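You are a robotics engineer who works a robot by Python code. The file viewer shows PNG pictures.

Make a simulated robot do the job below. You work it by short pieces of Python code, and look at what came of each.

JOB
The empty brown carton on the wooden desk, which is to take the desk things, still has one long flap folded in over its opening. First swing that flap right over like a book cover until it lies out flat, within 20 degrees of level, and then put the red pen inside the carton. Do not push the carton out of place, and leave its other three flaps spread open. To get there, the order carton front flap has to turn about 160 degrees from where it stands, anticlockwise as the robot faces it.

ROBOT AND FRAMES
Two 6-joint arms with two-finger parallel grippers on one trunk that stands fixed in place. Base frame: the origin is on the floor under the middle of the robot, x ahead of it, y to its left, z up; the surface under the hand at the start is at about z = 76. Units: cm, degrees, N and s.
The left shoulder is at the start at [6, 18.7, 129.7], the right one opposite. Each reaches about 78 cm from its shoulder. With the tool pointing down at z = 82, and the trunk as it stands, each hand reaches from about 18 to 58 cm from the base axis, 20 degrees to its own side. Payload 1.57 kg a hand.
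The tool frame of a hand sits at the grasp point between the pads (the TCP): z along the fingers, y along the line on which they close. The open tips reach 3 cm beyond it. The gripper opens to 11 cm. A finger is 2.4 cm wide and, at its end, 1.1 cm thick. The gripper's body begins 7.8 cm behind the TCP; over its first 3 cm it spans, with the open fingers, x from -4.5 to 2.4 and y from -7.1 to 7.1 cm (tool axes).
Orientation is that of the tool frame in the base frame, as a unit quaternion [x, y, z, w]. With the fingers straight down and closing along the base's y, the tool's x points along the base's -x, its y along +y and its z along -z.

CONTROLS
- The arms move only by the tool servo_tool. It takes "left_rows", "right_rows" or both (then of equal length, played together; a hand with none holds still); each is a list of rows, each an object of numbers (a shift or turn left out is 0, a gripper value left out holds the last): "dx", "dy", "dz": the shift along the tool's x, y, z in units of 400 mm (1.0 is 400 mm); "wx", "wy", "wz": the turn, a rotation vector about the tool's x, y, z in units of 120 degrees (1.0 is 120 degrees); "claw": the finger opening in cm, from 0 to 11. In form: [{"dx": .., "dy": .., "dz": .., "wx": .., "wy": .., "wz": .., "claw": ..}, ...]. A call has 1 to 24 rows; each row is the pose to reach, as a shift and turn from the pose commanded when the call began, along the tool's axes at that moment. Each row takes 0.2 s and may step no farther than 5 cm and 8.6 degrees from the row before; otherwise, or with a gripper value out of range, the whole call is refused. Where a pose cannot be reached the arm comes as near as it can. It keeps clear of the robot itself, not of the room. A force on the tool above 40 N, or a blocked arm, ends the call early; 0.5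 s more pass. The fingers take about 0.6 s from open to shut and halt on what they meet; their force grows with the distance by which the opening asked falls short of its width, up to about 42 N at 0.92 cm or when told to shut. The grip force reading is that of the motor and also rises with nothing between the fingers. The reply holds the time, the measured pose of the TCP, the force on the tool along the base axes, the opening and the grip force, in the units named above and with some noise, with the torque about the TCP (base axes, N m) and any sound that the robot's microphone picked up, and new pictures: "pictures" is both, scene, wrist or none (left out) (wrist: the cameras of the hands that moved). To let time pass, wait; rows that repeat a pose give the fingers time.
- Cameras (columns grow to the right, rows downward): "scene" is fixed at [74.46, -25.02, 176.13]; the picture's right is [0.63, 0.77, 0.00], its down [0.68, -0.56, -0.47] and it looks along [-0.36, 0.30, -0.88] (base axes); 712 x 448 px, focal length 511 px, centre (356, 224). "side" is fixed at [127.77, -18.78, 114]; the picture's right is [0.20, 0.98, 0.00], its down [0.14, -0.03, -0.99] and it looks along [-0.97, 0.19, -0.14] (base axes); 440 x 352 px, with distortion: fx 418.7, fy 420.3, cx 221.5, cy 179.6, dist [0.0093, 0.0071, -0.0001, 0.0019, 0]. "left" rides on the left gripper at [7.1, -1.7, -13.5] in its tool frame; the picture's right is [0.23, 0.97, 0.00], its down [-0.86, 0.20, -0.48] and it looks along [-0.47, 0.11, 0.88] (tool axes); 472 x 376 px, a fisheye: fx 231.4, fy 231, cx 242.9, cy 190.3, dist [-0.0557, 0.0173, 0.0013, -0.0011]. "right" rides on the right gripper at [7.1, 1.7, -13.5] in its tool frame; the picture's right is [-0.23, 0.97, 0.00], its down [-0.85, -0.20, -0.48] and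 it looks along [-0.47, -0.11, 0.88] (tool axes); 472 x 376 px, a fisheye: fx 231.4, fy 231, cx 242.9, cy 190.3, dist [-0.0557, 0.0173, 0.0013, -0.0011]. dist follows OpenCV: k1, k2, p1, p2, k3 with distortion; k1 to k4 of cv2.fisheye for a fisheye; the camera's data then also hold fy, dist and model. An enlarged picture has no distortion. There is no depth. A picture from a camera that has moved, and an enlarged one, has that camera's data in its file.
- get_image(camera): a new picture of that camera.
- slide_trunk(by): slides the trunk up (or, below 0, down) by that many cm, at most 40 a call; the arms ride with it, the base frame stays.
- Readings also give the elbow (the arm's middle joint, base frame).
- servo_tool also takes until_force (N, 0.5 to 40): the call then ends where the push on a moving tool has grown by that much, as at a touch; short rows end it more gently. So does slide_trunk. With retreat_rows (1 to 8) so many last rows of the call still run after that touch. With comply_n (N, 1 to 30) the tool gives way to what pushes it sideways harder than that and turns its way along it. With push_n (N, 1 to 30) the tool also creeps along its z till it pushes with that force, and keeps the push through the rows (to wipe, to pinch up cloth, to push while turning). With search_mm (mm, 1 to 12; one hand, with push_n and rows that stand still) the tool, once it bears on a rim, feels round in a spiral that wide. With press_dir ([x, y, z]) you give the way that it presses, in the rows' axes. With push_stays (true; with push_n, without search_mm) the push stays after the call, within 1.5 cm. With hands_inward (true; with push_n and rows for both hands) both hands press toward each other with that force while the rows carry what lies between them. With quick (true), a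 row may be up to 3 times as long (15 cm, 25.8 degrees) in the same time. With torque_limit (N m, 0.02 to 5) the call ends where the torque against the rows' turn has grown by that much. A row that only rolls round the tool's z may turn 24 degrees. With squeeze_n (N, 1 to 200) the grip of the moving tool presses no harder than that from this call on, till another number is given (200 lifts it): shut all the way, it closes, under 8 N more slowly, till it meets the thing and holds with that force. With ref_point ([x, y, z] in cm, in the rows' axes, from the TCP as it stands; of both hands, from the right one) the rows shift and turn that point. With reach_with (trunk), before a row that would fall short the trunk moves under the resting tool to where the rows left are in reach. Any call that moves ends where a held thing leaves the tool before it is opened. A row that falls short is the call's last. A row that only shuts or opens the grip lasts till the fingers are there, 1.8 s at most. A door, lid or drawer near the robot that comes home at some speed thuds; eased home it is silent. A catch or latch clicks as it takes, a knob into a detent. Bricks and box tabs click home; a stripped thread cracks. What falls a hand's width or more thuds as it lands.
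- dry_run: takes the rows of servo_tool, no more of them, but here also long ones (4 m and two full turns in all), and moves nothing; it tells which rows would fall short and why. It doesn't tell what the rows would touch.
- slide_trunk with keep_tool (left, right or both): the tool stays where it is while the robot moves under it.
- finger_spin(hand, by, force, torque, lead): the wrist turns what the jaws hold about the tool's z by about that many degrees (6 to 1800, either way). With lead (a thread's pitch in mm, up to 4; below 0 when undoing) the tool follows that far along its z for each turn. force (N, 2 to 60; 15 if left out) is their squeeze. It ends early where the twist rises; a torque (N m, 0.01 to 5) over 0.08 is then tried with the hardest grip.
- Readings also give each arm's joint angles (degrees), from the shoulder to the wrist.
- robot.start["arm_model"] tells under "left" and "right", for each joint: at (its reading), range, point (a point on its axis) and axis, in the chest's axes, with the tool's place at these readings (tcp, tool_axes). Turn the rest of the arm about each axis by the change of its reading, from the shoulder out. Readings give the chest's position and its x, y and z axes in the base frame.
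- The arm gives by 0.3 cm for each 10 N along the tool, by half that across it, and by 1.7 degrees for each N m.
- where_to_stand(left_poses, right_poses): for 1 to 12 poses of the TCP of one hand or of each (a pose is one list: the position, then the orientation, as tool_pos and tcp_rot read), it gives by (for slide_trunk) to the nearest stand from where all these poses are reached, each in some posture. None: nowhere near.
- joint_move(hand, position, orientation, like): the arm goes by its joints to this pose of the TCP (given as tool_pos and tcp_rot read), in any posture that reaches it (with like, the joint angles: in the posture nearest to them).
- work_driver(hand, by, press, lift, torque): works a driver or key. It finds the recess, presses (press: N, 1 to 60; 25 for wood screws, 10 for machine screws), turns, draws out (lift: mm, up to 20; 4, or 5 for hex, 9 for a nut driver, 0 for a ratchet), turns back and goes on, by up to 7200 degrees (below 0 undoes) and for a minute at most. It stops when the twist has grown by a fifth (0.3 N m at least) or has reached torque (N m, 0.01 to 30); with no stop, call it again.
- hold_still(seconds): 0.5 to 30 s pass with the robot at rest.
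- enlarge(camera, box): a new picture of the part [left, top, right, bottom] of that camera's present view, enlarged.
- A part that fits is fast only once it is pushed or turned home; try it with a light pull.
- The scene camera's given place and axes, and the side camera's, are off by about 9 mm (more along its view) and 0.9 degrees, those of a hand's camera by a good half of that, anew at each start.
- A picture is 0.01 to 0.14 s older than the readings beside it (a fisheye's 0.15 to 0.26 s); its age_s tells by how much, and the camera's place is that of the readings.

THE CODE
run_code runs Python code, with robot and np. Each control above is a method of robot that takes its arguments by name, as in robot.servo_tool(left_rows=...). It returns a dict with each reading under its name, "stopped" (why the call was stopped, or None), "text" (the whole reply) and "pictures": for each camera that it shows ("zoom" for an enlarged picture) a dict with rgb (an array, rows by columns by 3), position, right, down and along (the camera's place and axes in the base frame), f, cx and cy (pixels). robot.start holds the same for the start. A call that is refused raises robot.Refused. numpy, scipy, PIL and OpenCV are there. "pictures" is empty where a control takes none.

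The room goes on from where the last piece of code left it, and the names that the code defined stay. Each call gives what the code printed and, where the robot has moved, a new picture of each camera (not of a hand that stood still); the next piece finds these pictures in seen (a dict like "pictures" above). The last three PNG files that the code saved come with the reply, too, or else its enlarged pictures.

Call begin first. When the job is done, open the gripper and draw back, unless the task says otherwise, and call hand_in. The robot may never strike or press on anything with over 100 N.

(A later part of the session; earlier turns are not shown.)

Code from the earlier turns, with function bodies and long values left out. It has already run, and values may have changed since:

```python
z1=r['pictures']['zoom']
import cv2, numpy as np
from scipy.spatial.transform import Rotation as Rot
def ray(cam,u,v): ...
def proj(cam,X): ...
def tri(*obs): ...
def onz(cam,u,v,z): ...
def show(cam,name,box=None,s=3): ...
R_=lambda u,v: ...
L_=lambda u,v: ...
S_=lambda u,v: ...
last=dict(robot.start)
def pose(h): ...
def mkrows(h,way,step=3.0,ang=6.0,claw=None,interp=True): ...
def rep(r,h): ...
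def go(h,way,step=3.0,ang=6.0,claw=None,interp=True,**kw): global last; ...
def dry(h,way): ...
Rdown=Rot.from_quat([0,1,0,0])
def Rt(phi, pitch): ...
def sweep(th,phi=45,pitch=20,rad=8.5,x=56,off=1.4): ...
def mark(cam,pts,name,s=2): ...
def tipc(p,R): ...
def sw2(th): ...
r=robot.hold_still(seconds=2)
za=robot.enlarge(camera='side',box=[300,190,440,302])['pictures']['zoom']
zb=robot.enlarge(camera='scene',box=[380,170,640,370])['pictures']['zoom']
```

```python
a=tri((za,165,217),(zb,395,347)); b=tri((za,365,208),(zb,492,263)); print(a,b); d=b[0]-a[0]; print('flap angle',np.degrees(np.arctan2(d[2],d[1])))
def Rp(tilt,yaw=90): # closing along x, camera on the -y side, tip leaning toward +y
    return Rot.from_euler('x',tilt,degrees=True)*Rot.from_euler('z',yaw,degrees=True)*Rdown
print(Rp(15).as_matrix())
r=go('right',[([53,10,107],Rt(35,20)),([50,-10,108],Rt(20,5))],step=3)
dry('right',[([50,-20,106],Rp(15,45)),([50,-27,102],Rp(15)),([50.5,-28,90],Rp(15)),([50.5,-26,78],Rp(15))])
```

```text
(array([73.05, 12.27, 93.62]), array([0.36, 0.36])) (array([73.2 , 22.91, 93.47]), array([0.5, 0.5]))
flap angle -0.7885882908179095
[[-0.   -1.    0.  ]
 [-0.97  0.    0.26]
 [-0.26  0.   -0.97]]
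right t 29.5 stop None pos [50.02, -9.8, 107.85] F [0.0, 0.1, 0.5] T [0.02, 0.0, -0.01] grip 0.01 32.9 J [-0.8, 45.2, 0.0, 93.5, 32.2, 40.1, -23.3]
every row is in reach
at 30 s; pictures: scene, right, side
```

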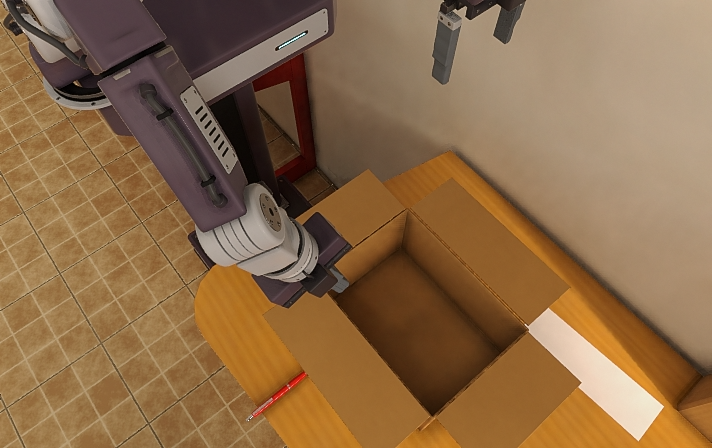

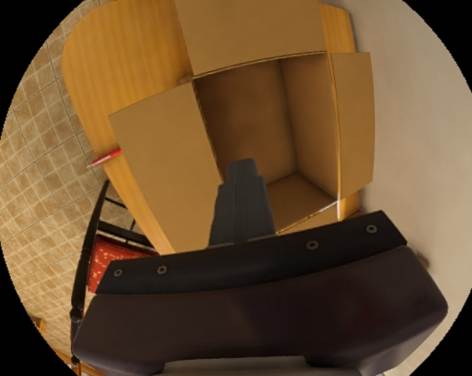

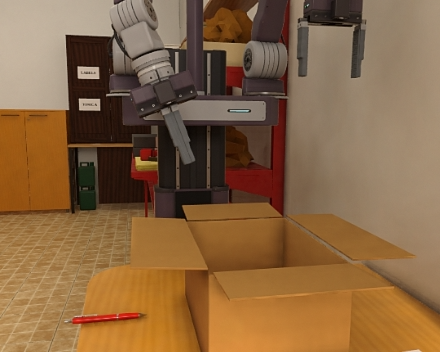

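```python
c1=seen['right']
r=go('right',[([50,-20,107],Rp(15,45)),([50,-27,103],Rp(15))],claw=5,step=3,ang=6)
```

```text
right t 33.3 stop None pos [50.09, -27.26, 102.96] F [1.4, -0.1, -0.6] T [0.03, 0.0, -0.02] grip 4.97 0.0 J [18.5, 58.4, 0.0, 75.9, 18.1, 51.9, -120.4]
at 33 s; pictures: scene, right, side
```

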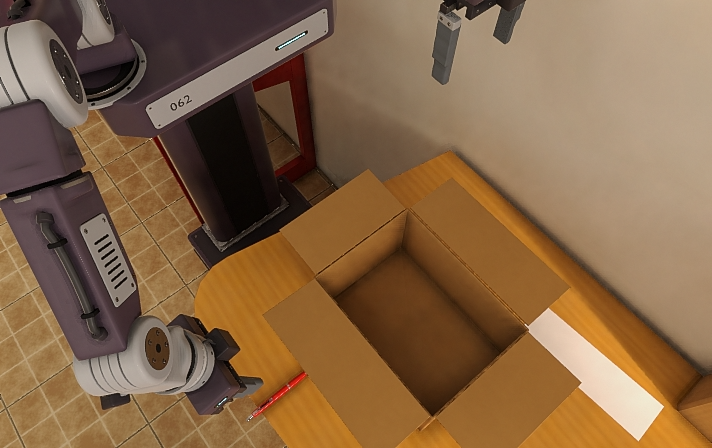

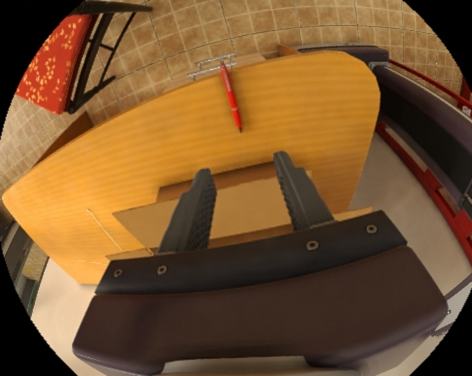

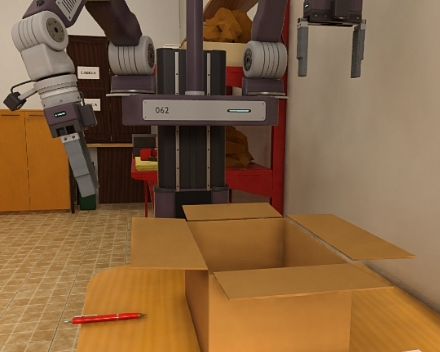

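```python
w1=robot.enlarge(camera='right',box=[170,50,296,150])['pictures']['zoom']
r=go('right',[([50.5,-29.5,97],Rp(15)),([50.5,-28.5,86],Rp(15))],step=2,until_force=5)
w2=robot.enlarge(camera='right',box=[150,50,340,202])['pictures']['zoom']
show(w1,'a.png',s=2); show(w2,'b.png',s=2)
```

```text
right t 40.6 stop None pos [50.48, -28.34, 86.12] F [0.2, 0.2, -0.2] T [0.01, 0.02, 0.0] grip 4.97 0.0 J [19.6, 88.6, 0.0, 52.0, 19.6, 46.4, -124.1]
at 41 s; pictures: scene, right, side, a.png, b.png
```

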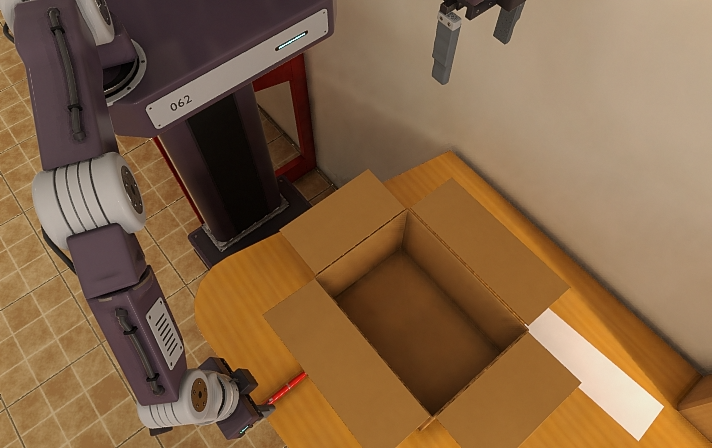

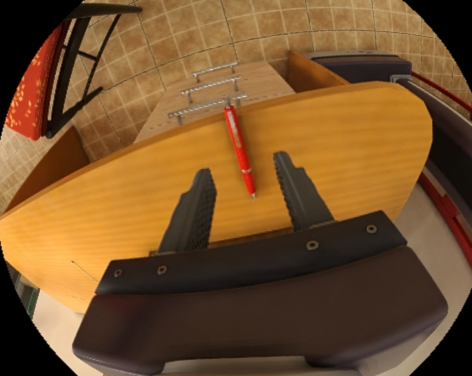

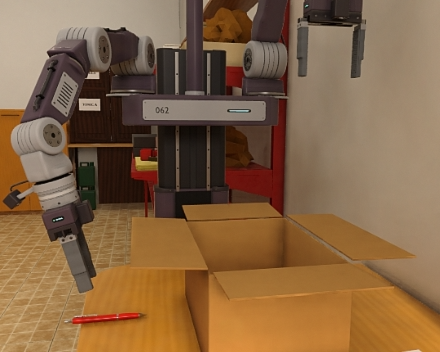

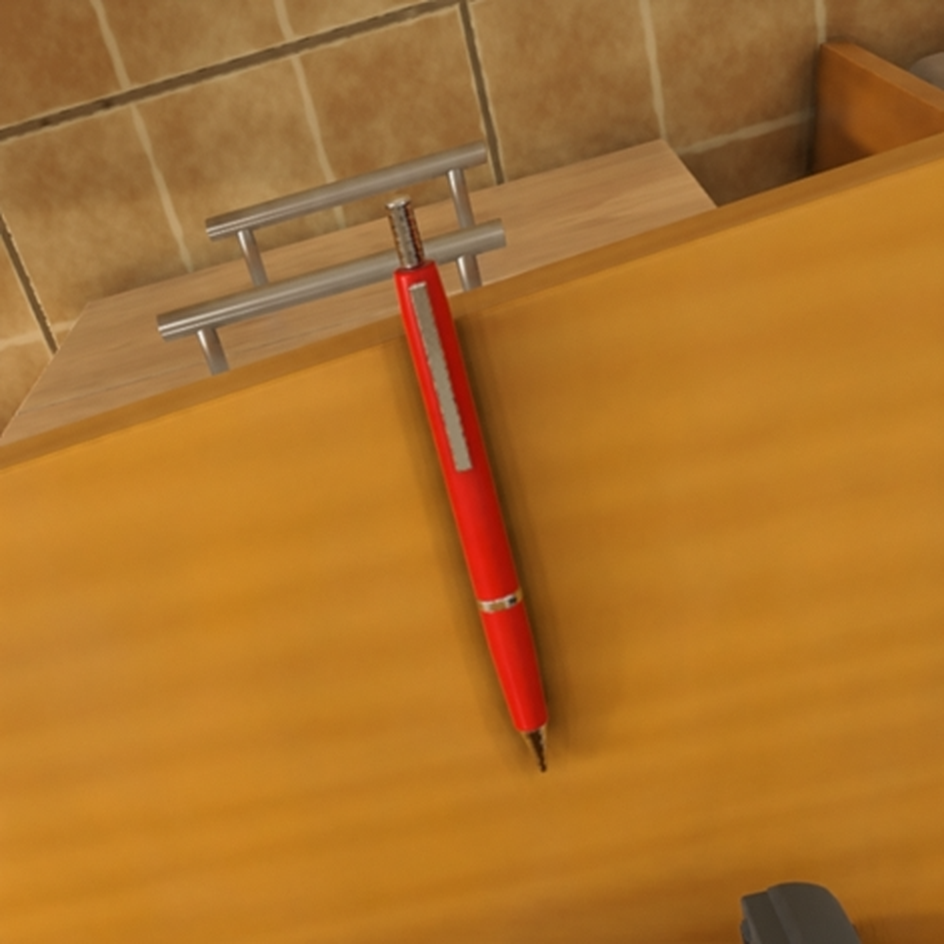

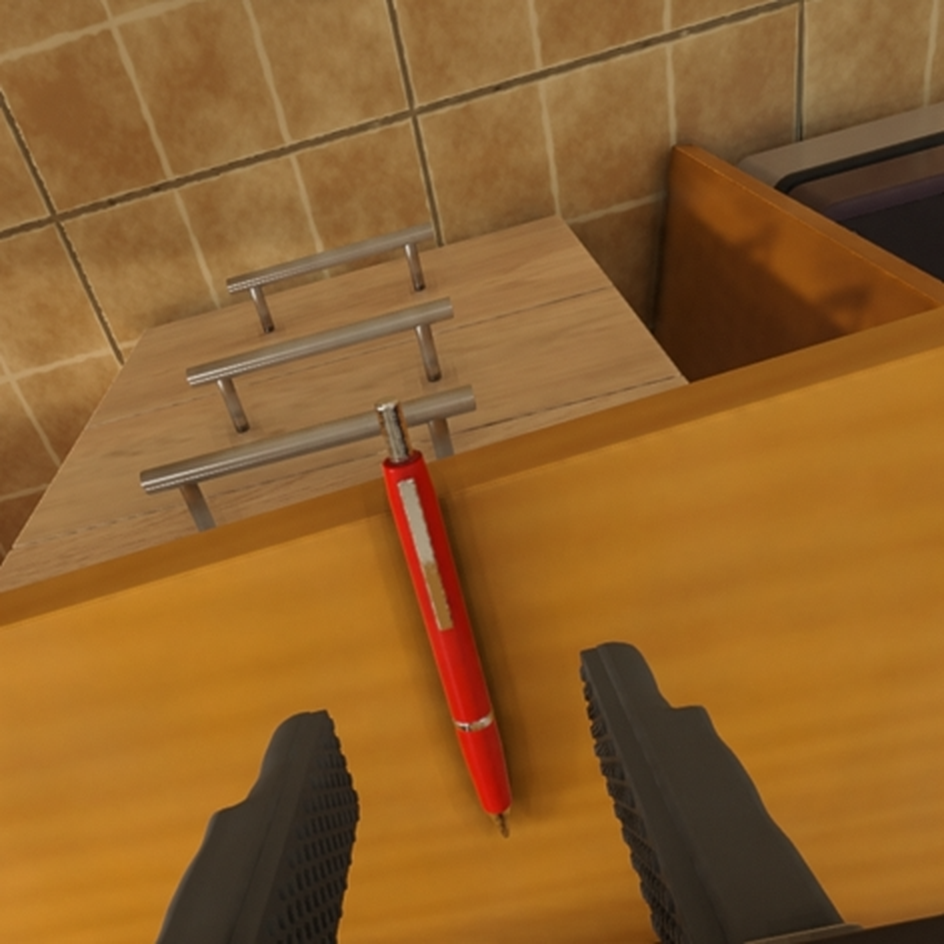

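```python
W1=lambda u,v:(w1,u/2-.25,v/2-.25); W2=lambda u,v:(w2,u/2-.25,v/2-.25)
A=tri(W1(399,203),W2(387,407)); B=tri(W1(544,771),W2(506,836)); C=tri(W1(500,602),W2(475,722))
print(A,B,C)
for z in (76.3,76.6,77): print(z,onz(*W2(387,407),z),onz(*W2(506,836),z))
p,R=pose('right')
print(2*proj(w2,[p+R.apply([1.2,s*2.5,3]) for s in(-1,1)]))
print('scene',onz(z1,103,408,76.6),onz(z1,188,341,76.6))
```

```text
(array([ 51.03, -31.13,  75.59]), array([0.14, 0.14])) (array([ 51.01, -16.18,  75.69]), array([0.17, 0.17])) (array([ 50.99, -21.67,  76.02]), array([0.19, 0.19]))
76.3 [ 50.82 -31.36  76.3 ] [ 50.78 -16.82  76.3 ]
76.6 [ 50.8  -31.46  76.6 ] [ 50.75 -17.13  76.6 ]
77 [ 50.76 -31.6   77.  ] [ 50.71 -17.54  77.  ]
[[319.34 689.63]
 [569.74 634.24]]
scene [ 52.43 -33.03  76.6 ] [ 52.56 -19.82  76.6 ]
at 41 s; pictures: none, as the robot has not moved
```

```python
Rg=Rp(12); tg=Rg.apply([0,0,1])
def at(tip,R): return (np.array(tip,float)-3*R.apply([0,0,1]),R)
r=go('right',[at([50.8,-25.3,78.5],Rg)],step=1.5,claw=4,until_force=4)
w3=robot.enlarge(camera='right',box=[150,70,340,222])['pictures']['zoom']
s3=robot.enlarge(camera='side',box=[0,180,215,352])['pictures']['zoom']
show(w3,'a.png',s=2); show(s3,'b.png',s=2)
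```

```text
right t 43.2 stop None pos [50.9, -26.06, 81.37] F [0.2, -0.8, 0.2] T [-0.02, 0.0, 0.04] grip 3.99 0.1 J [15.4, 97.5, 0.0, 43.5, 17.4, 43.3, -118.7]
at 43 s; pictures: scene, right, side, a.png, b.png
```

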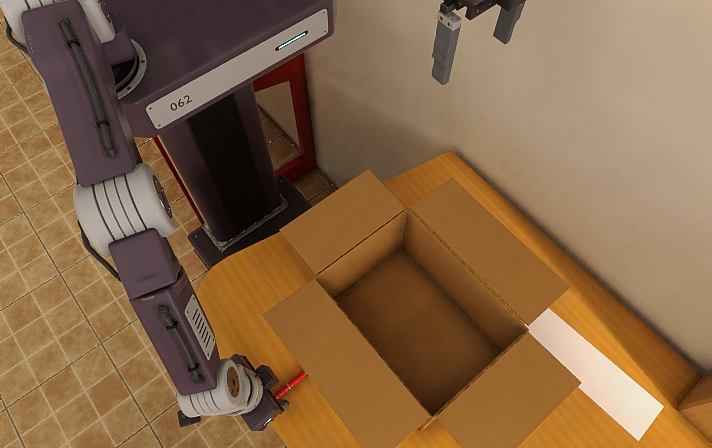

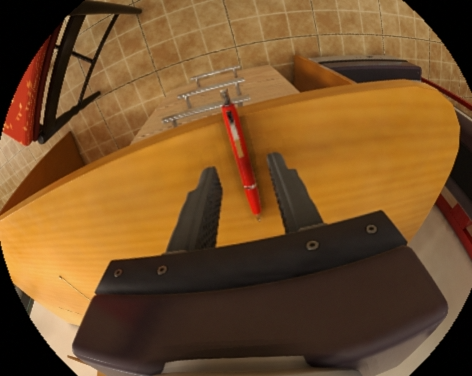

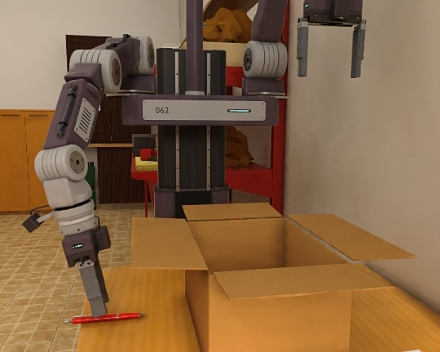

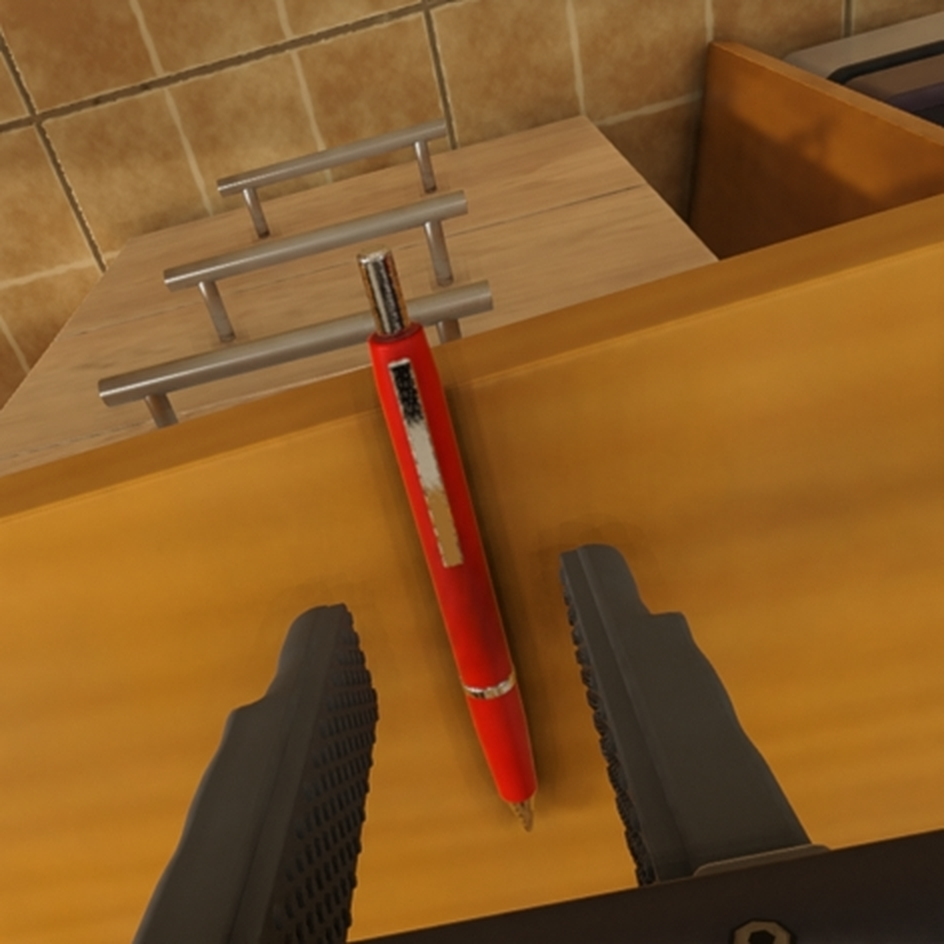

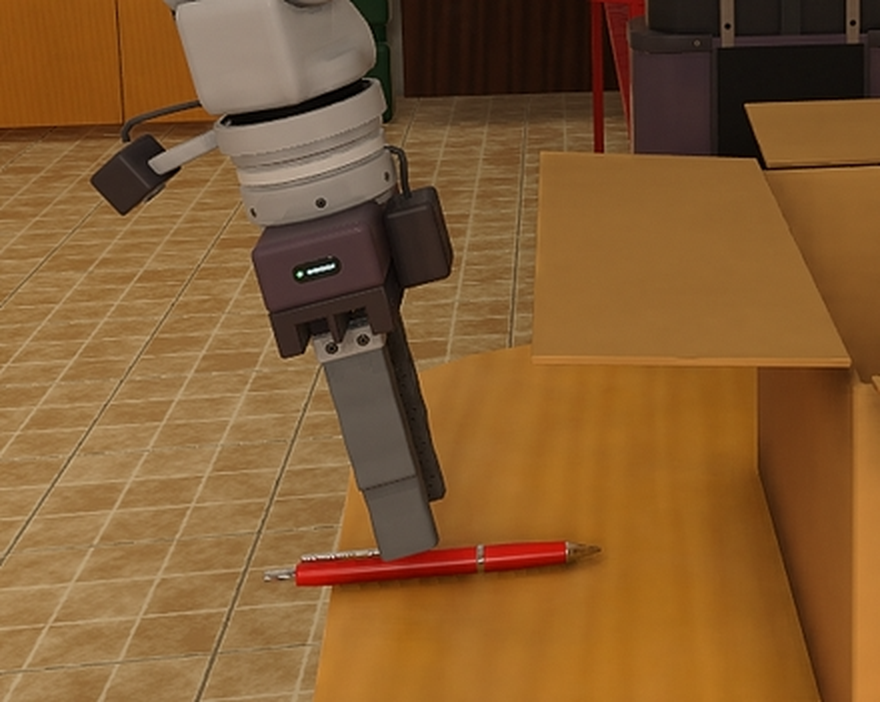

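```python
Rg=Rp(9)
r=go('right',[at([50.75,-24.8,77.4],Rg)],step=1,ang=2,until_force=4)
r=go('right',[at([50.75,-24.8,75.3],Rg)],step=0.15,until_force=3)
p,R=pose('right'); print('tip',p+3*R.apply([0,0,1]))
s3=robot.enlarge(camera='side',box=[50,270,152,352])['pictures']['zoom']
show(s3,'b.png',s=2)
```

```text
right t 44.1 stop None pos [50.84, -25.19, 80.48] F [0.1, -0.3, -0.5] T [0.04, 0.02, -0.01] grip 3.99 0.0 J [12.9, 98.2, 0.0, 43.8, 13.6, 40.9, -113.6]
right t 46.8 stop stopped in row 11 (right hand): the force on the tool changed by as much as was asked; the commanded pose now lies on the row's line, as far along as the tool got pos [50.57, -25.21, 79.33] F [-0.2, -1.1, 0.1] T [-0.01, 0.0, -0.01] grip 3.99 0.1 J [12.9, 101.0, 0.0, 40.9, 13.3, 40.8, -113.4]
tip [ 50.58 -24.74  76.37]
at 47 s; pictures: scene, right, side, b.png
```

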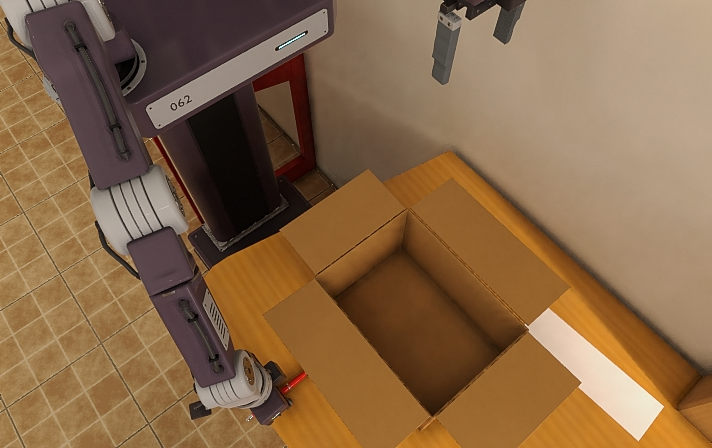

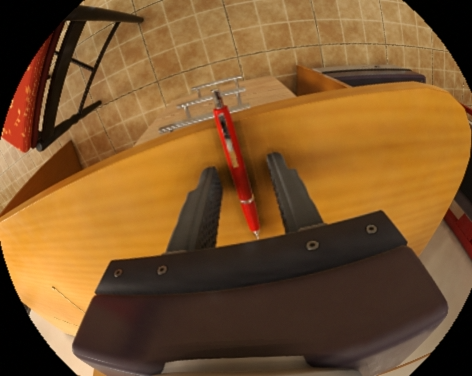

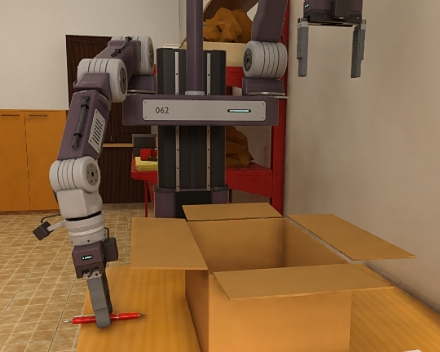

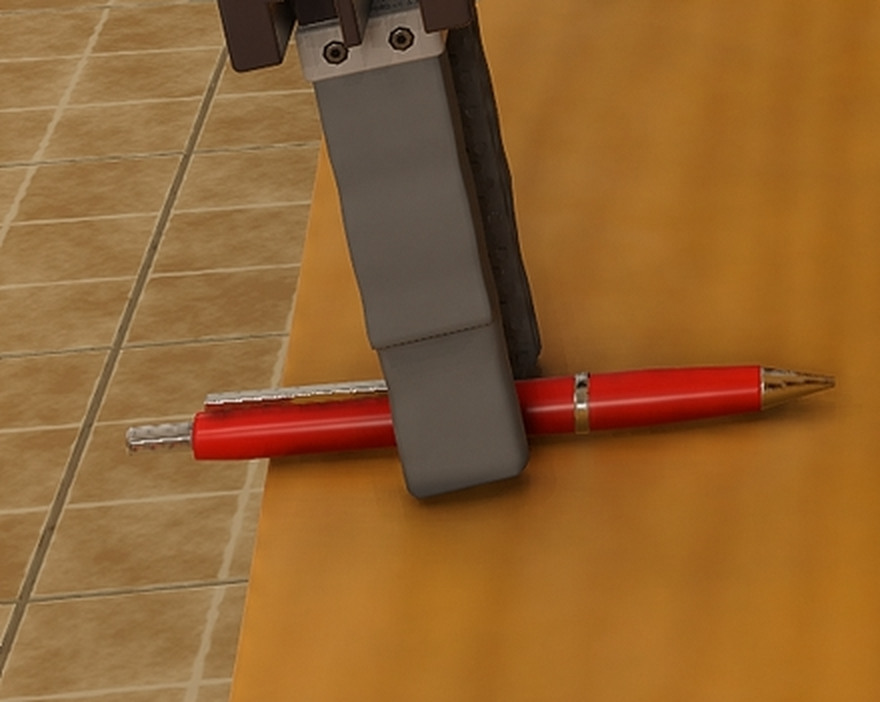

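```python
p,R=pose('right')
r=go('right',[(p+[0.25,0.1,0.08],R)])
r=robot.servo_tool(right_rows=[{'claw':c} for c in (3,2.4,1.9,1.6)]); last.update(r); rep(r,'right')
r=robot.servo_tool(right_rows=[{'claw':0}]*5,squeeze_n=18); last.update(r); rep(r,'right')
p,R=pose('right')
r=go('right',[(p+[0,-0.3,3],R)],step=0.6)
s3=robot.enlarge(camera='side',box=[50,260,165,352])['pictures']['zoom']
```

```text
right t 47.3 stop None pos [50.91, -25.07, 79.26] F [-0.2, 0.4, 1.3] T [-0.01, 0.02, -0.01] grip 3.99 0.1 J [12.7, 101.4, 0.0, 39.6, 13.1, 41.6, -112.9]
right t 49.2 stop None pos [50.88, -25.1, 79.13] F [0.4, -0.6, -0.2] T [0.02, -0.02, 0.03] grip 1.59 0.0 J [12.7, 102.1, 0.0, 38.0, 12.8, 42.7, -112.2]
right t 50.7 stop None pos [50.89, -25.06, 79.12] F [0.3, 0.5, -0.3] T [0.03, -0.01, -0.03] grip 1.07 18.6 J [12.6, 101.6, 0.0, 39.2, 12.8, 41.6, -112.1]
right t 52.3 stop None pos [50.81, -25.44, 82.3] F [-0.6, -0.3, -0.2] T [0.0, -0.01, -0.01] grip 1.07 19.7 J [13.0, 93.2, 0.0, 51.0, 13.7, 38.4, -113.8]
at 52 s; pictures: scene, right, side, 053_zoom.png
```

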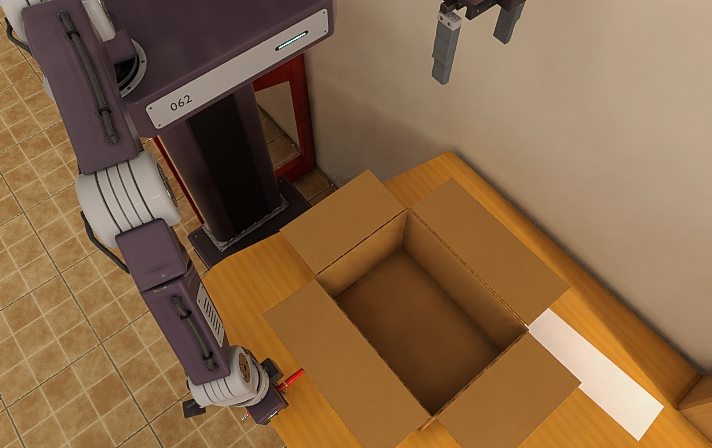

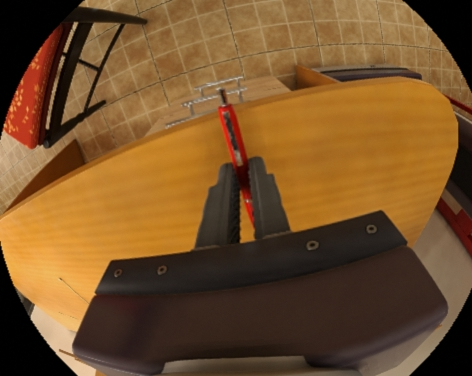

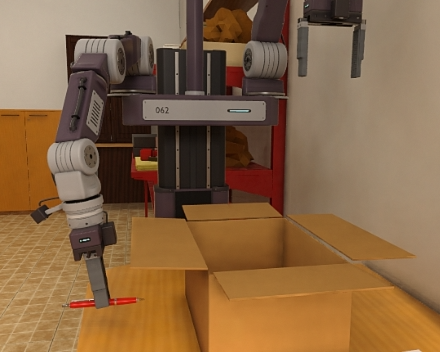

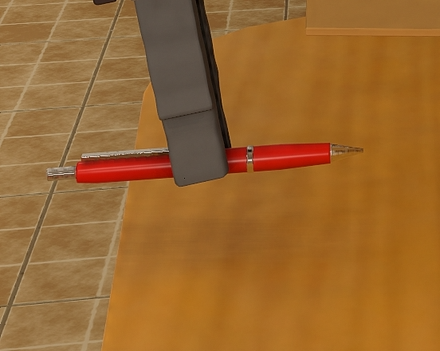

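```python
r=go('right',[([50.5,-31.5,85],Rg),([50,-31.5,105],Rg)],step=2,ang=5)
def Rq(yaw): return Rot.from_euler('z',yaw,degrees=True)*Rg
for yaw in (-90,-75):
  for x in (57.5,59):
    Rr=Rq(yaw)
    w=robot.where_to_stand(right_poses=[list(map(float,[x,1.7,z]))+list(map(float,Rr.as_quat())) for z in (104,92,79.5)])
    print(yaw,x,w['text'])
```

```text
right t 55.9 stop None pos [50.09, -31.64, 104.97] F [-1.0, 0.1, -0.8] T [0.01, -0.01, 0.01] grip 1.07 19.4 J [20.7, 56.6, 0.0, 73.3, 10.5, 53.9, -117.3]
-90 57.5 by: None
-90 59 by: None
-75 57.5 by: None
-75 59 by: None
at 56 s; pictures: scene, right, side
```

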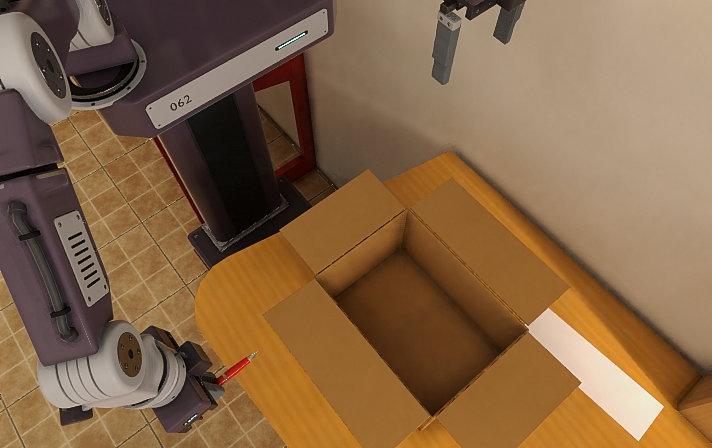

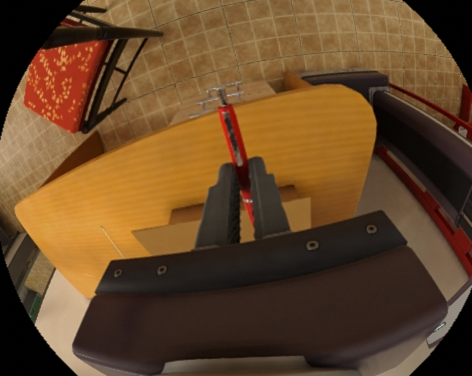

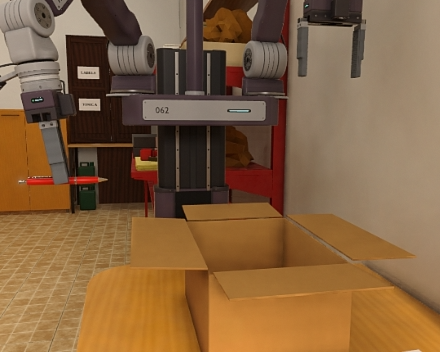

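```python
print(last['chest position'],last['trunk travel left (down, up)'])
def boxpts(xs,ys,zs): return np.array([[a,b,c] for a in xs for b in ys for c in zs])
parts={'body':boxpts((-2.4,2.4),(-7.1,7.1),(-7.8,-13)),'aux':boxpts((-5.3,0),(-2.5,2.5),(-9,-14)),'cam':boxpts((6.5,11),(0,3.8),(-13,-17)),'pen':np.array([[-7.7,0,3.7],[6.8,0,1.4]])}
def clear(p,R):
    o={}
    for k,v in parts.items():
        W=p+R.apply(v); o[k]=np.round([W[:,0].min()-43.3,71.3-W[:,0].max(),W[:,1].min()+8.9,12.4-W[:,1].max()],1)
    return o
for yaw,x,y in ((-45,56.5,3.3),(-55,57.5,2.8),(-60,58,2.2),(-70,58.5,1.7),(-90,58.5,1.2)):
    Rr=Rq(yaw); print(yaw,x,y,clear(np.array([x,y,79.5]),Rr))
    for zs in ((79.5,),(79.5,90),(79.5,90,101)):
        w=robot.where_to_stand(right_poses=[list(map(float,[x,y,z]))+list(map(float,Rr.as_quat())) for z in zs]); print('   ',zs,w['text'])
```

```text
[0.16, -0.01, 129.75] [-82.5, 16.5]
-45 56.5 3.3 {'body': array([5.1, 9. , 4.1, 3.3]), 'aux': array([ 9.9, 10.3,  8.9,  4.6]), 'cam': array([ 1. , 20.8,  2.6, 12.4]), 'pen': array([8.6, 9. , 7.6, 3.3])}
    (79.5,) by: None
    (79.5, 90) by: None
    (79.5, 90, 101) by: None
-55 57.5 2.8 {'body': array([6.5, 8.8, 3.4, 3.1]), 'aux': array([11. ,  9.2,  8.4,  5.4]), 'cam': array([ 0.9, 20.7,  3.9, 11.3]), 'pen': array([8.9, 7.1, 8. , 4.9])}
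    (79.5,) by: None
    (79.5, 90) by: None
    (79.5, 90, 101) by: None
-60 58 2.2 {'body': array([7.3, 8.8, 2.7, 3.5]), 'aux': array([11.6,  8.7,  7.8,  6.1]), 'cam': array([ 1.1, 20.6,  4.3, 11.1]), 'pen': array([9.1, 6.2, 7.9, 6.1])}
    (79.5,) by: None
    (79.5, 90) by: None
    (79.5, 90, 101) by: None
-70 58.5 1.7 {'body': array([8.6, 9.3, 2.4, 3.6]), 'aux': array([12.3,  8.3,  7.5,  7. ]), 'cam': array([ 1.2, 20.7,  6. , 10. ]), 'pen': array([9.1, 5.1, 8.4, 7.9])}
    (79.5,) by: None
    (79.5, 90) by: None
    (79.5, 90, 101) by: None
-90 58.5 1.2 {'body': array([10.8, 11.6,  3. ,  4.1]), 'aux': array([13. ,  9. ,  7.6,  8.7]), 'cam': array([ 1.7, 21.3, 10.1,  7.4]), 'pen': array([ 8.7,  4.6, 10.1, 11.2])}
    (79.5,) by: None
    (79.5, 90) by: None
    (79.5, 90, 101) by: None
at 56 s; pictures: scene, side
```

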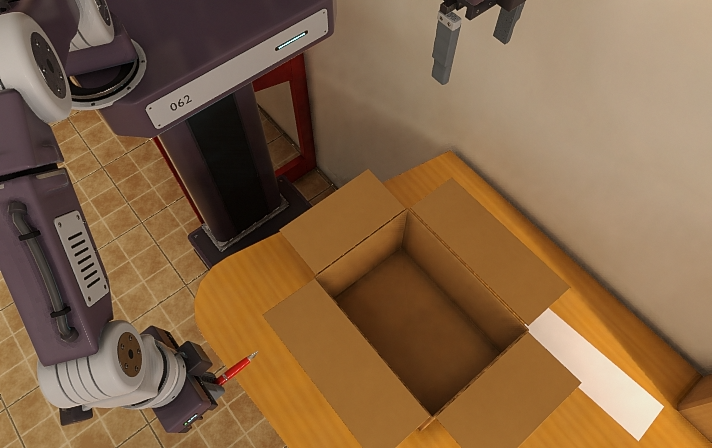

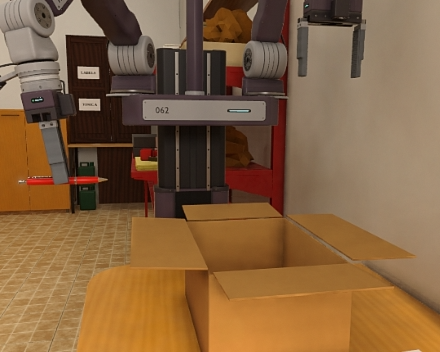

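```python
from scipy.optimize import least_squares
AM=robot.start['arm_model']['right']
def fk(q,chest):
    R=Rot.identity(); t=np.zeros(3); pts=[]
    for i in range(7):
        a=np.array(AM['axis'][i]); c=np.array(AM['point'][i]); pts.append(R.apply(c)+t+chest)
        if np.linalg.norm(a)<.5: continue
        Q=Rot.from_rotvec(a/np.linalg.norm(a)*np.radians(q[i]-AM['at'][i]))
        t=t+R.apply(c-Q.apply(c)); R=R*Q
    return R.apply(AM['tcp'])+t+chest, R*Rot.from_matrix(np.array(AM['tool_axes']).T), pts
print(fk(last['right_joint angles'],np.array(last['chest position']))[0],last['right_tool_pos'])
def ik(p,R,dz,q0=(-20,70,70,0,40,-20)):
    ch=np.array([.17,0,129.7+dz]); lo,hi=np.delete(np.array(AM['range']),2,0).T
    def f(x):
        P,Q,_=fk(np.insert(x,2,0),ch); return np.r_[P-p,20*(Q*R.inv()).as_rotvec()]
    s=least_squares(f,np.array(q0,float),bounds=(lo,hi)); return s.x,np.linalg.norm(s.fun)
for dz in (0,-10,-15,-20,-25):
    for z in (79.5,90,101): print(dz,z,*ik(np.array([56.5,3.3,z]),Rq(-45),dz))
dry('right',[([52,-15,105],Rq(-25)),([56.5,3.3,103],Rq(-45)),([56.5,3.3,95],Rq(-45)),([56.5,3.3,88],Rq(-45)),([56.5,3.3,79.5],Rq(-45))])
print(robot.where_to_stand(right_poses=[[50.9,-25.06,79.2]+list(map(float,Rg.as_quat()))])['text'])
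```

```text
[ 50.05 -31.61 105.23] [50.09, -31.64, 104.97]
0 79.5 [-22.2  111.77  14.21   4.96  40.65 -26.  ] 2.7302180513733565
0 90 [-22.08  96.08  23.41   4.42  52.38 -25.36] 1.3993208630169578e-12
0 101 [-22.08  72.96  47.82   4.5   51.1  -25.49] 2.402487305540194e-13
-10 79.5 [-22.08  99.24  17.74   4.28  54.88 -25.12] 1.1698498867566775e-11
-10 90 [-22.08  74.4   47.07   4.55  50.4  -25.56] 4.736116997529367e-13
-10 101 [-22.08  62.07  47.43   3.95  62.34 -24.5 ] 3.429603846593257e-10
-15 79.5 [-22.08  83.86  39.53   4.68  48.49 -25.76] 2.236319520928114e-14
-15 90 [-22.08  67.82  49.34   4.29  54.7  -25.14] 3.3439593823319337e-13
-15 101 [-22.08  59.47  41.36   3.7   70.99 -23.87] 4.0456579818054546e-11
-20 79.5 [-22.08  75.15  46.64   4.57  50.09 -25.59] 7.308546533717221e-13
-20 90 [-22.08  62.85  48.11   4.01  60.88 -24.62] 6.668788192183558e-11
-20 101 [-22.08  61.23  26.41   3.52  84.15 -23.02] 3.696551118736725e-12
-25 79.5 [-22.08  68.41  49.27   4.32  54.18 -25.19] 2.6468902990388255e-13
-25 90 [-22.08  59.78  43.     3.75  69.05 -24.01] 5.543332809384761e-13
-25 101 [-22.06  61.81  14.21   3.54  93.89 -22.32] 0.8514480998213391
right hand would fall short: row 4, 5 (row 4: the arm is stretched; short by 0.9 cm and 0.0 degrees; the last pose is in reach with the trunk moved by -10.0 cm; with reach_with the robot looks for a place from which the rows are in reach)
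by: -20.0
at 56 s; pictures: scene, side
```

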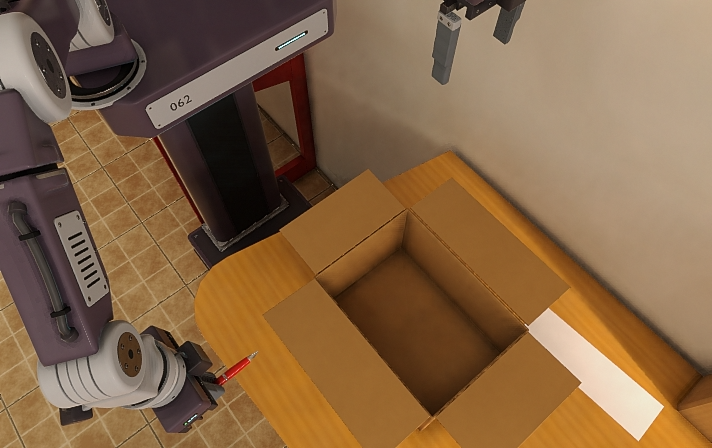

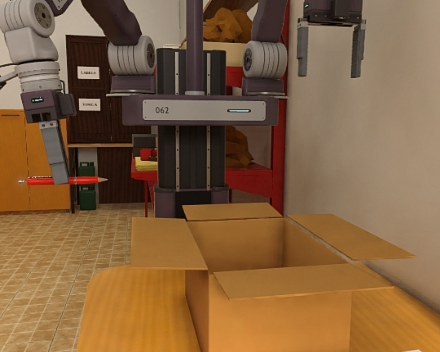

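```python
Rr=Rq(-55)
for z in (79.5,90,101): print(z,*ik(np.array([57.8,2.8,z]),Rr,-17))
r=go('right',[([52,-16,112],Rq(-25)),([56,2.5,118],Rr)],step=2.5,ang=5)
r=robot.slide_trunk(by=-17); last.update(r); rep(r,'right'); print(r['left_tool_pos'],r['chest position'])
dry('right',[([57.8,2.8,z],Rr) for z in (98,92,86,79.3)])
```

```text
79.5 [-21.73  83.61  35.16   2.6   52.58 -14.69] 7.263147227131865e-10
90 [-21.73  68.59  42.97   2.39  59.78 -14.31] 2.2985097381488446e-14
101 [-21.72  64.72  26.04   2.1   80.58 -13.46] 6.099457269068232e-12
right t 59.9 stop None pos [56.07, 2.53, 118.01] F [-0.4, 0.2, -0.8] T [-0.02, -0.01, 0.01] grip 1.07 19.6 J [-22.2, 53.8, 0.0, 48.0, 2.0, 69.2, -13.2]
right t 62.6 stop None pos [55.85, 2.5, 100.82] F [0.1, -0.3, -0.4] T [0.01, 0.03, -0.03] grip 1.07 19.3 J [-22.2, 53.8, 0.0, 48.0, 2.0, 69.2, -13.2]
[41.24, 22.5, 108.18] [0.21, 0.07, 112.75]
every row is in reach
at 63 s; pictures: scene, right, left, side
```

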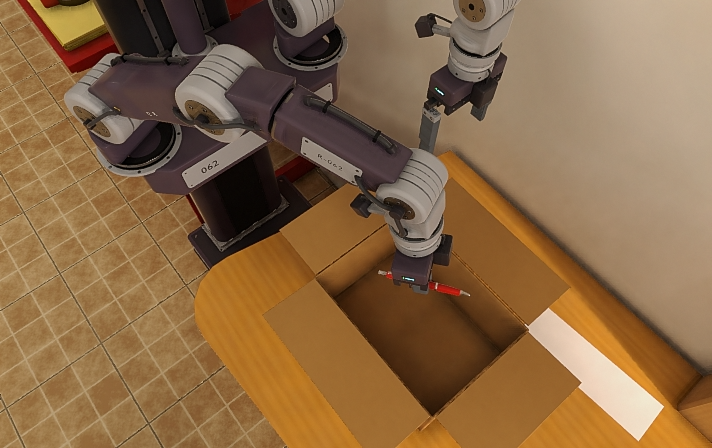

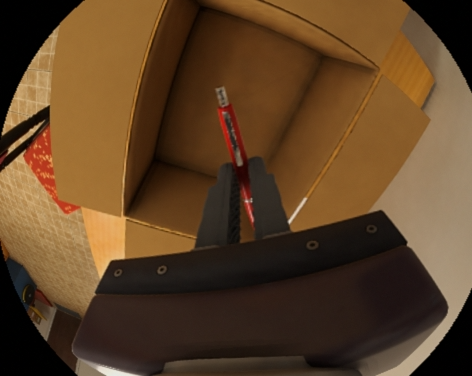

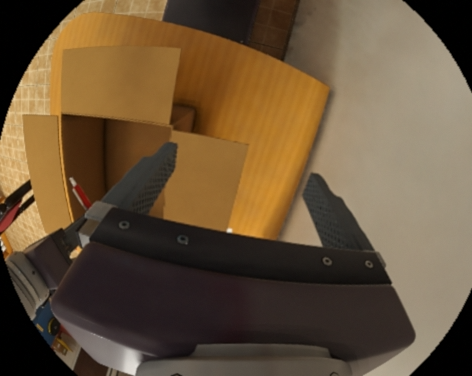

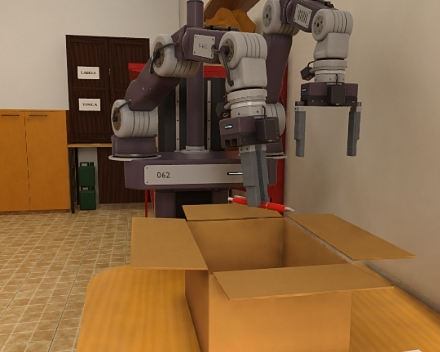

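```python
r=go('right',[([57.8,2.8,96],Rr),([57.8,2.8,85],Rr)],step=1.5,until_force=3)
zb=robot.enlarge(camera='scene',box=[290,190,550,400])['pictures']['zoom']
za=robot.enlarge(camera='side',box=[160,150,360,310])['pictures']['zoom']
w4=robot.get_image(camera='right')['pictures']['right']
mark(w4,[[43.3,y,92.6] for y in np.arange(-9,12.5,2)]+[[x,-8.9,92.6] for x in np.arange(43.3,72,2)]+[[x,12.4,92.6] for x in np.arange(43.3,72,2)],'c.png',2); show(zb,'b.png',s=2); show(za,'a.png',s=2)
```

```text
right t 69.4 stop None pos [57.77, 2.73, 85.22] F [-0.4, -0.6, 0.3] T [0.01, 0.04, -0.01] grip 1.07 19.6 J [-21.6, 73.3, 0.0, 44.0, 2.4, 53.8, -14.5]
at 69 s; pictures: scene, right, side, c.png, b.png, a.png
```

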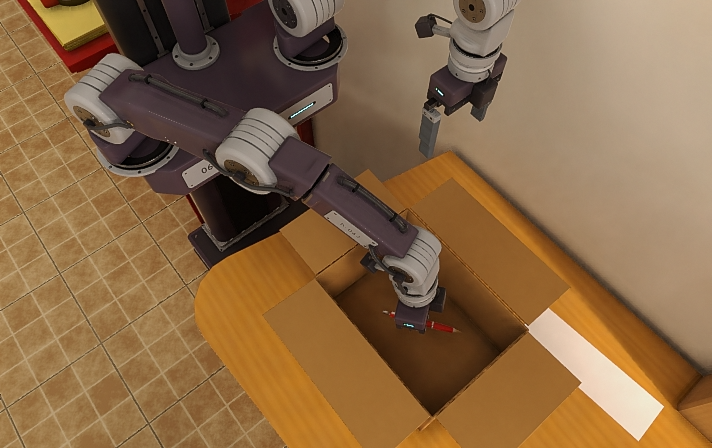

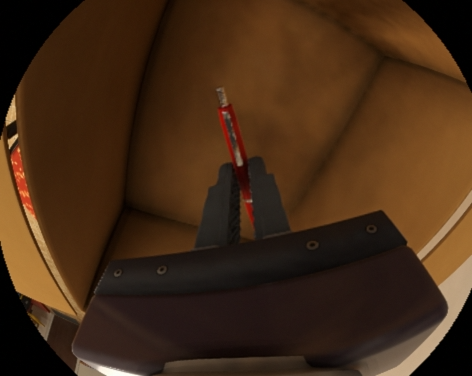

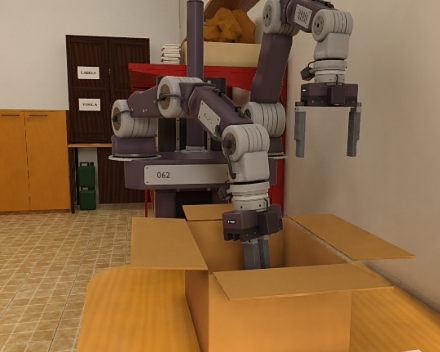

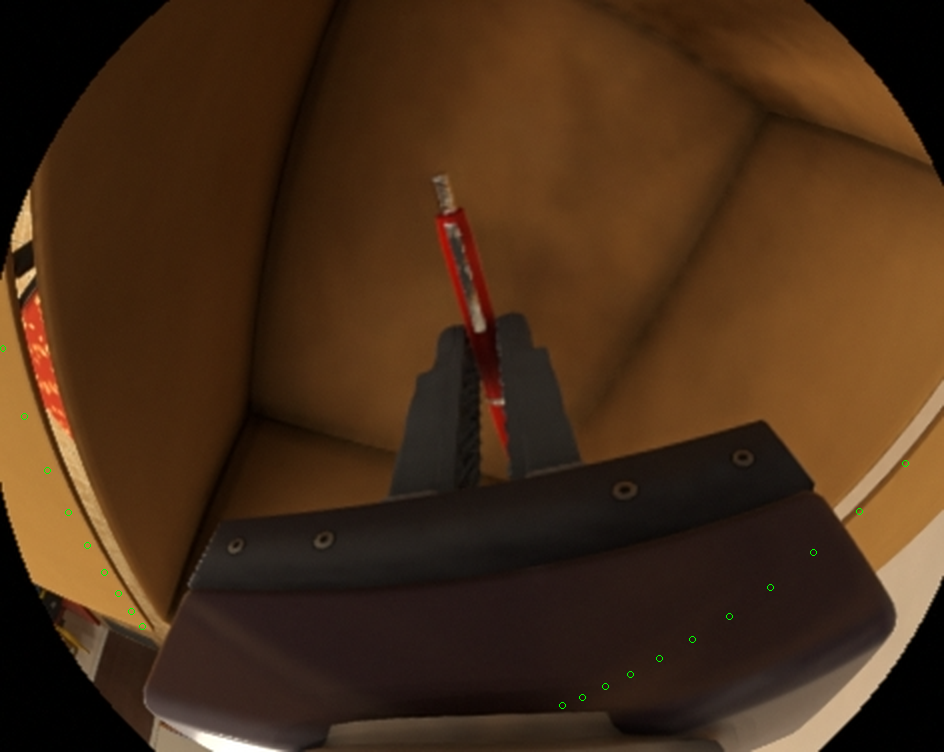

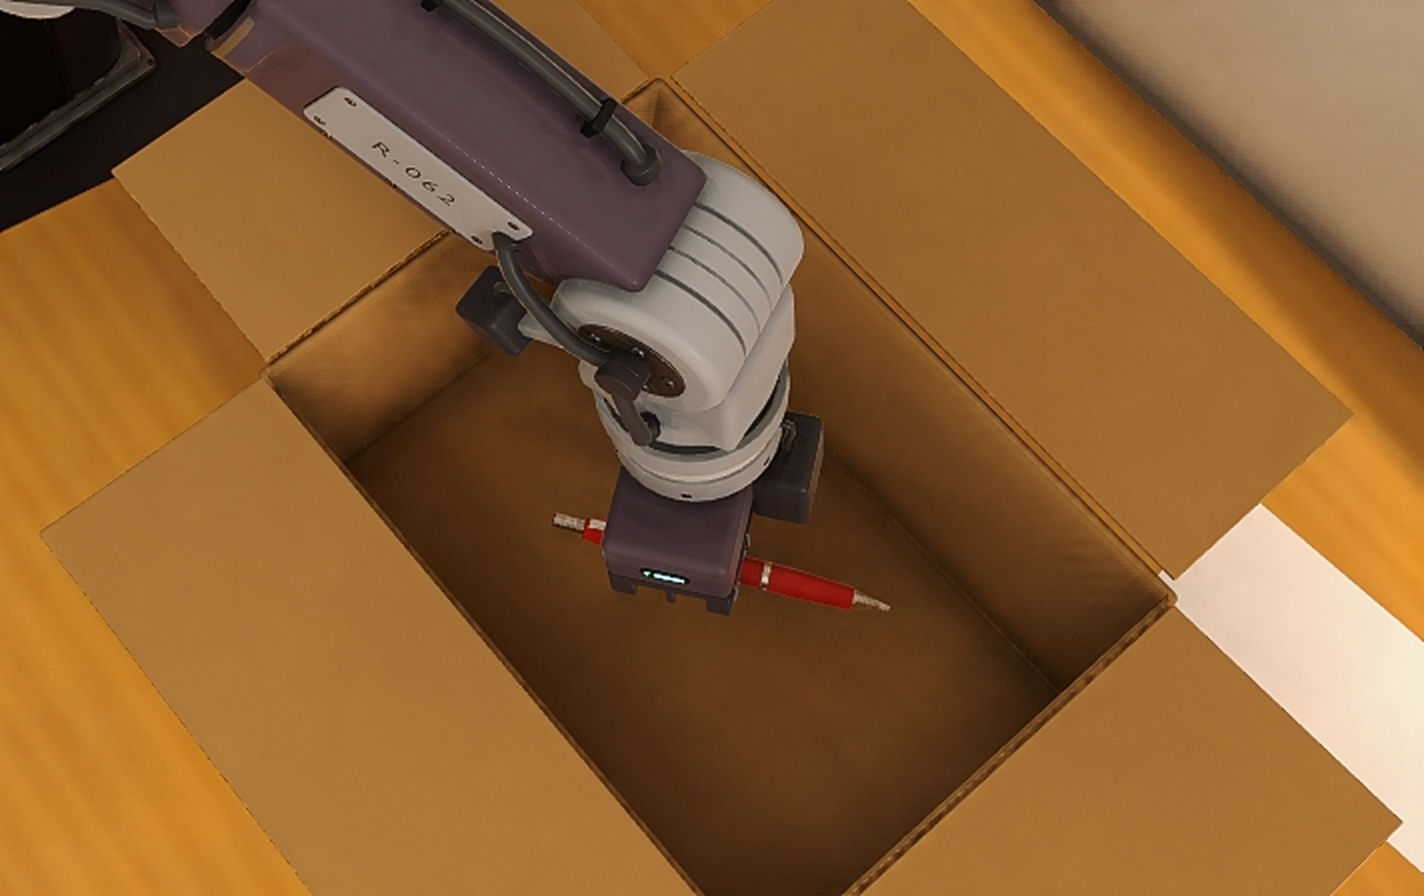

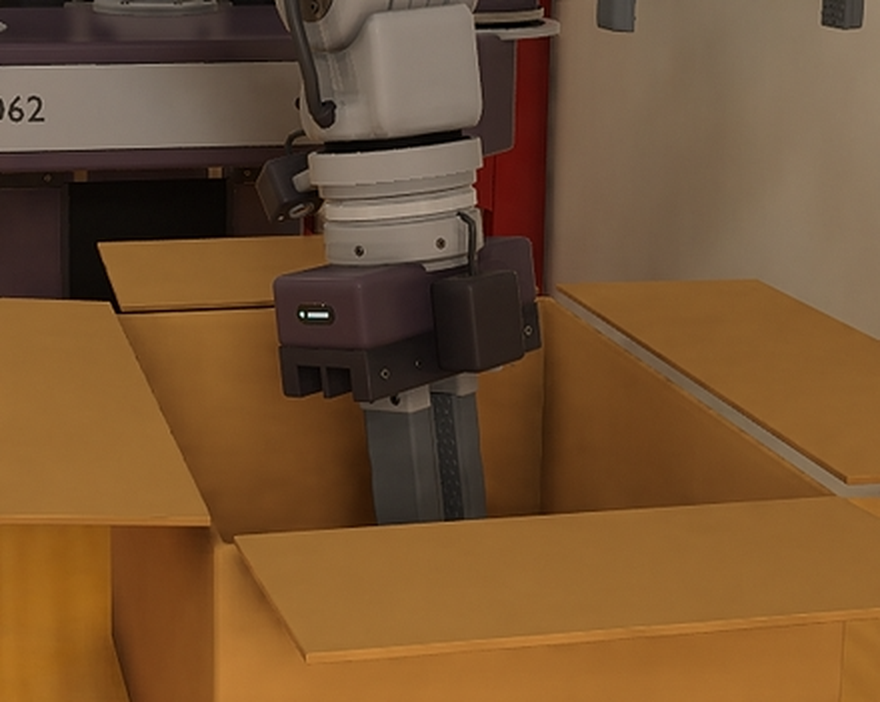

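```python
c=tri((zb,457/2,312/2),(za,256/2,187/2)); print('cam corner',c, 'near rim',onz(zb,350/2,303/2,93.2), onz(zb,490/2,266/2,c[0][2]+2))
if c[0][0]-onz(zb,350/2,303/2,93.2)[0]>0.8:
    r=go('right',[([58.1,2.7,81.2],Rr)],step=0.6,until_force=2.5)
    if not r['stopped']:
        r=go('right',[([58.1,2.7,79.0],Rr)],step=0.12,until_force=2.5)
    zb=robot.enlarge(camera='scene',box=[290,190,550,400])['pictures']['zoom']
```

```text
cam corner (array([49.18, -3.6 , 99.92]), array([0.09, 0.09])) near rim [43.84 -4.79 93.2 ] [ 49.18  -1.93 101.92]
right t 71.5 stop None pos [58.33, 2.78, 81.08] F [0.3, -0.2, 0.0] T [-0.02, 0.01, -0.01] grip 1.07 19.5 J [-21.4, 81.7, 0.0, 35.2, 2.5, 54.3, -15.2]
right t 75.0 stop stopped in row 15 (right hand): the force on the tool changed by as much as was asked; the commanded pose now lies on the row's line, as far along as the tool got pos [58.09, 2.74, 79.55] F [-0.1, -0.2, 0.7] T [-0.02, 0.01, -0.01] grip 1.07 19.4 J [-21.5, 83.2, 0.0, 35.3, 2.6, 52.7, -15.2]
at 75 s; pictures: scene, right, side, 091_zoom.png
```

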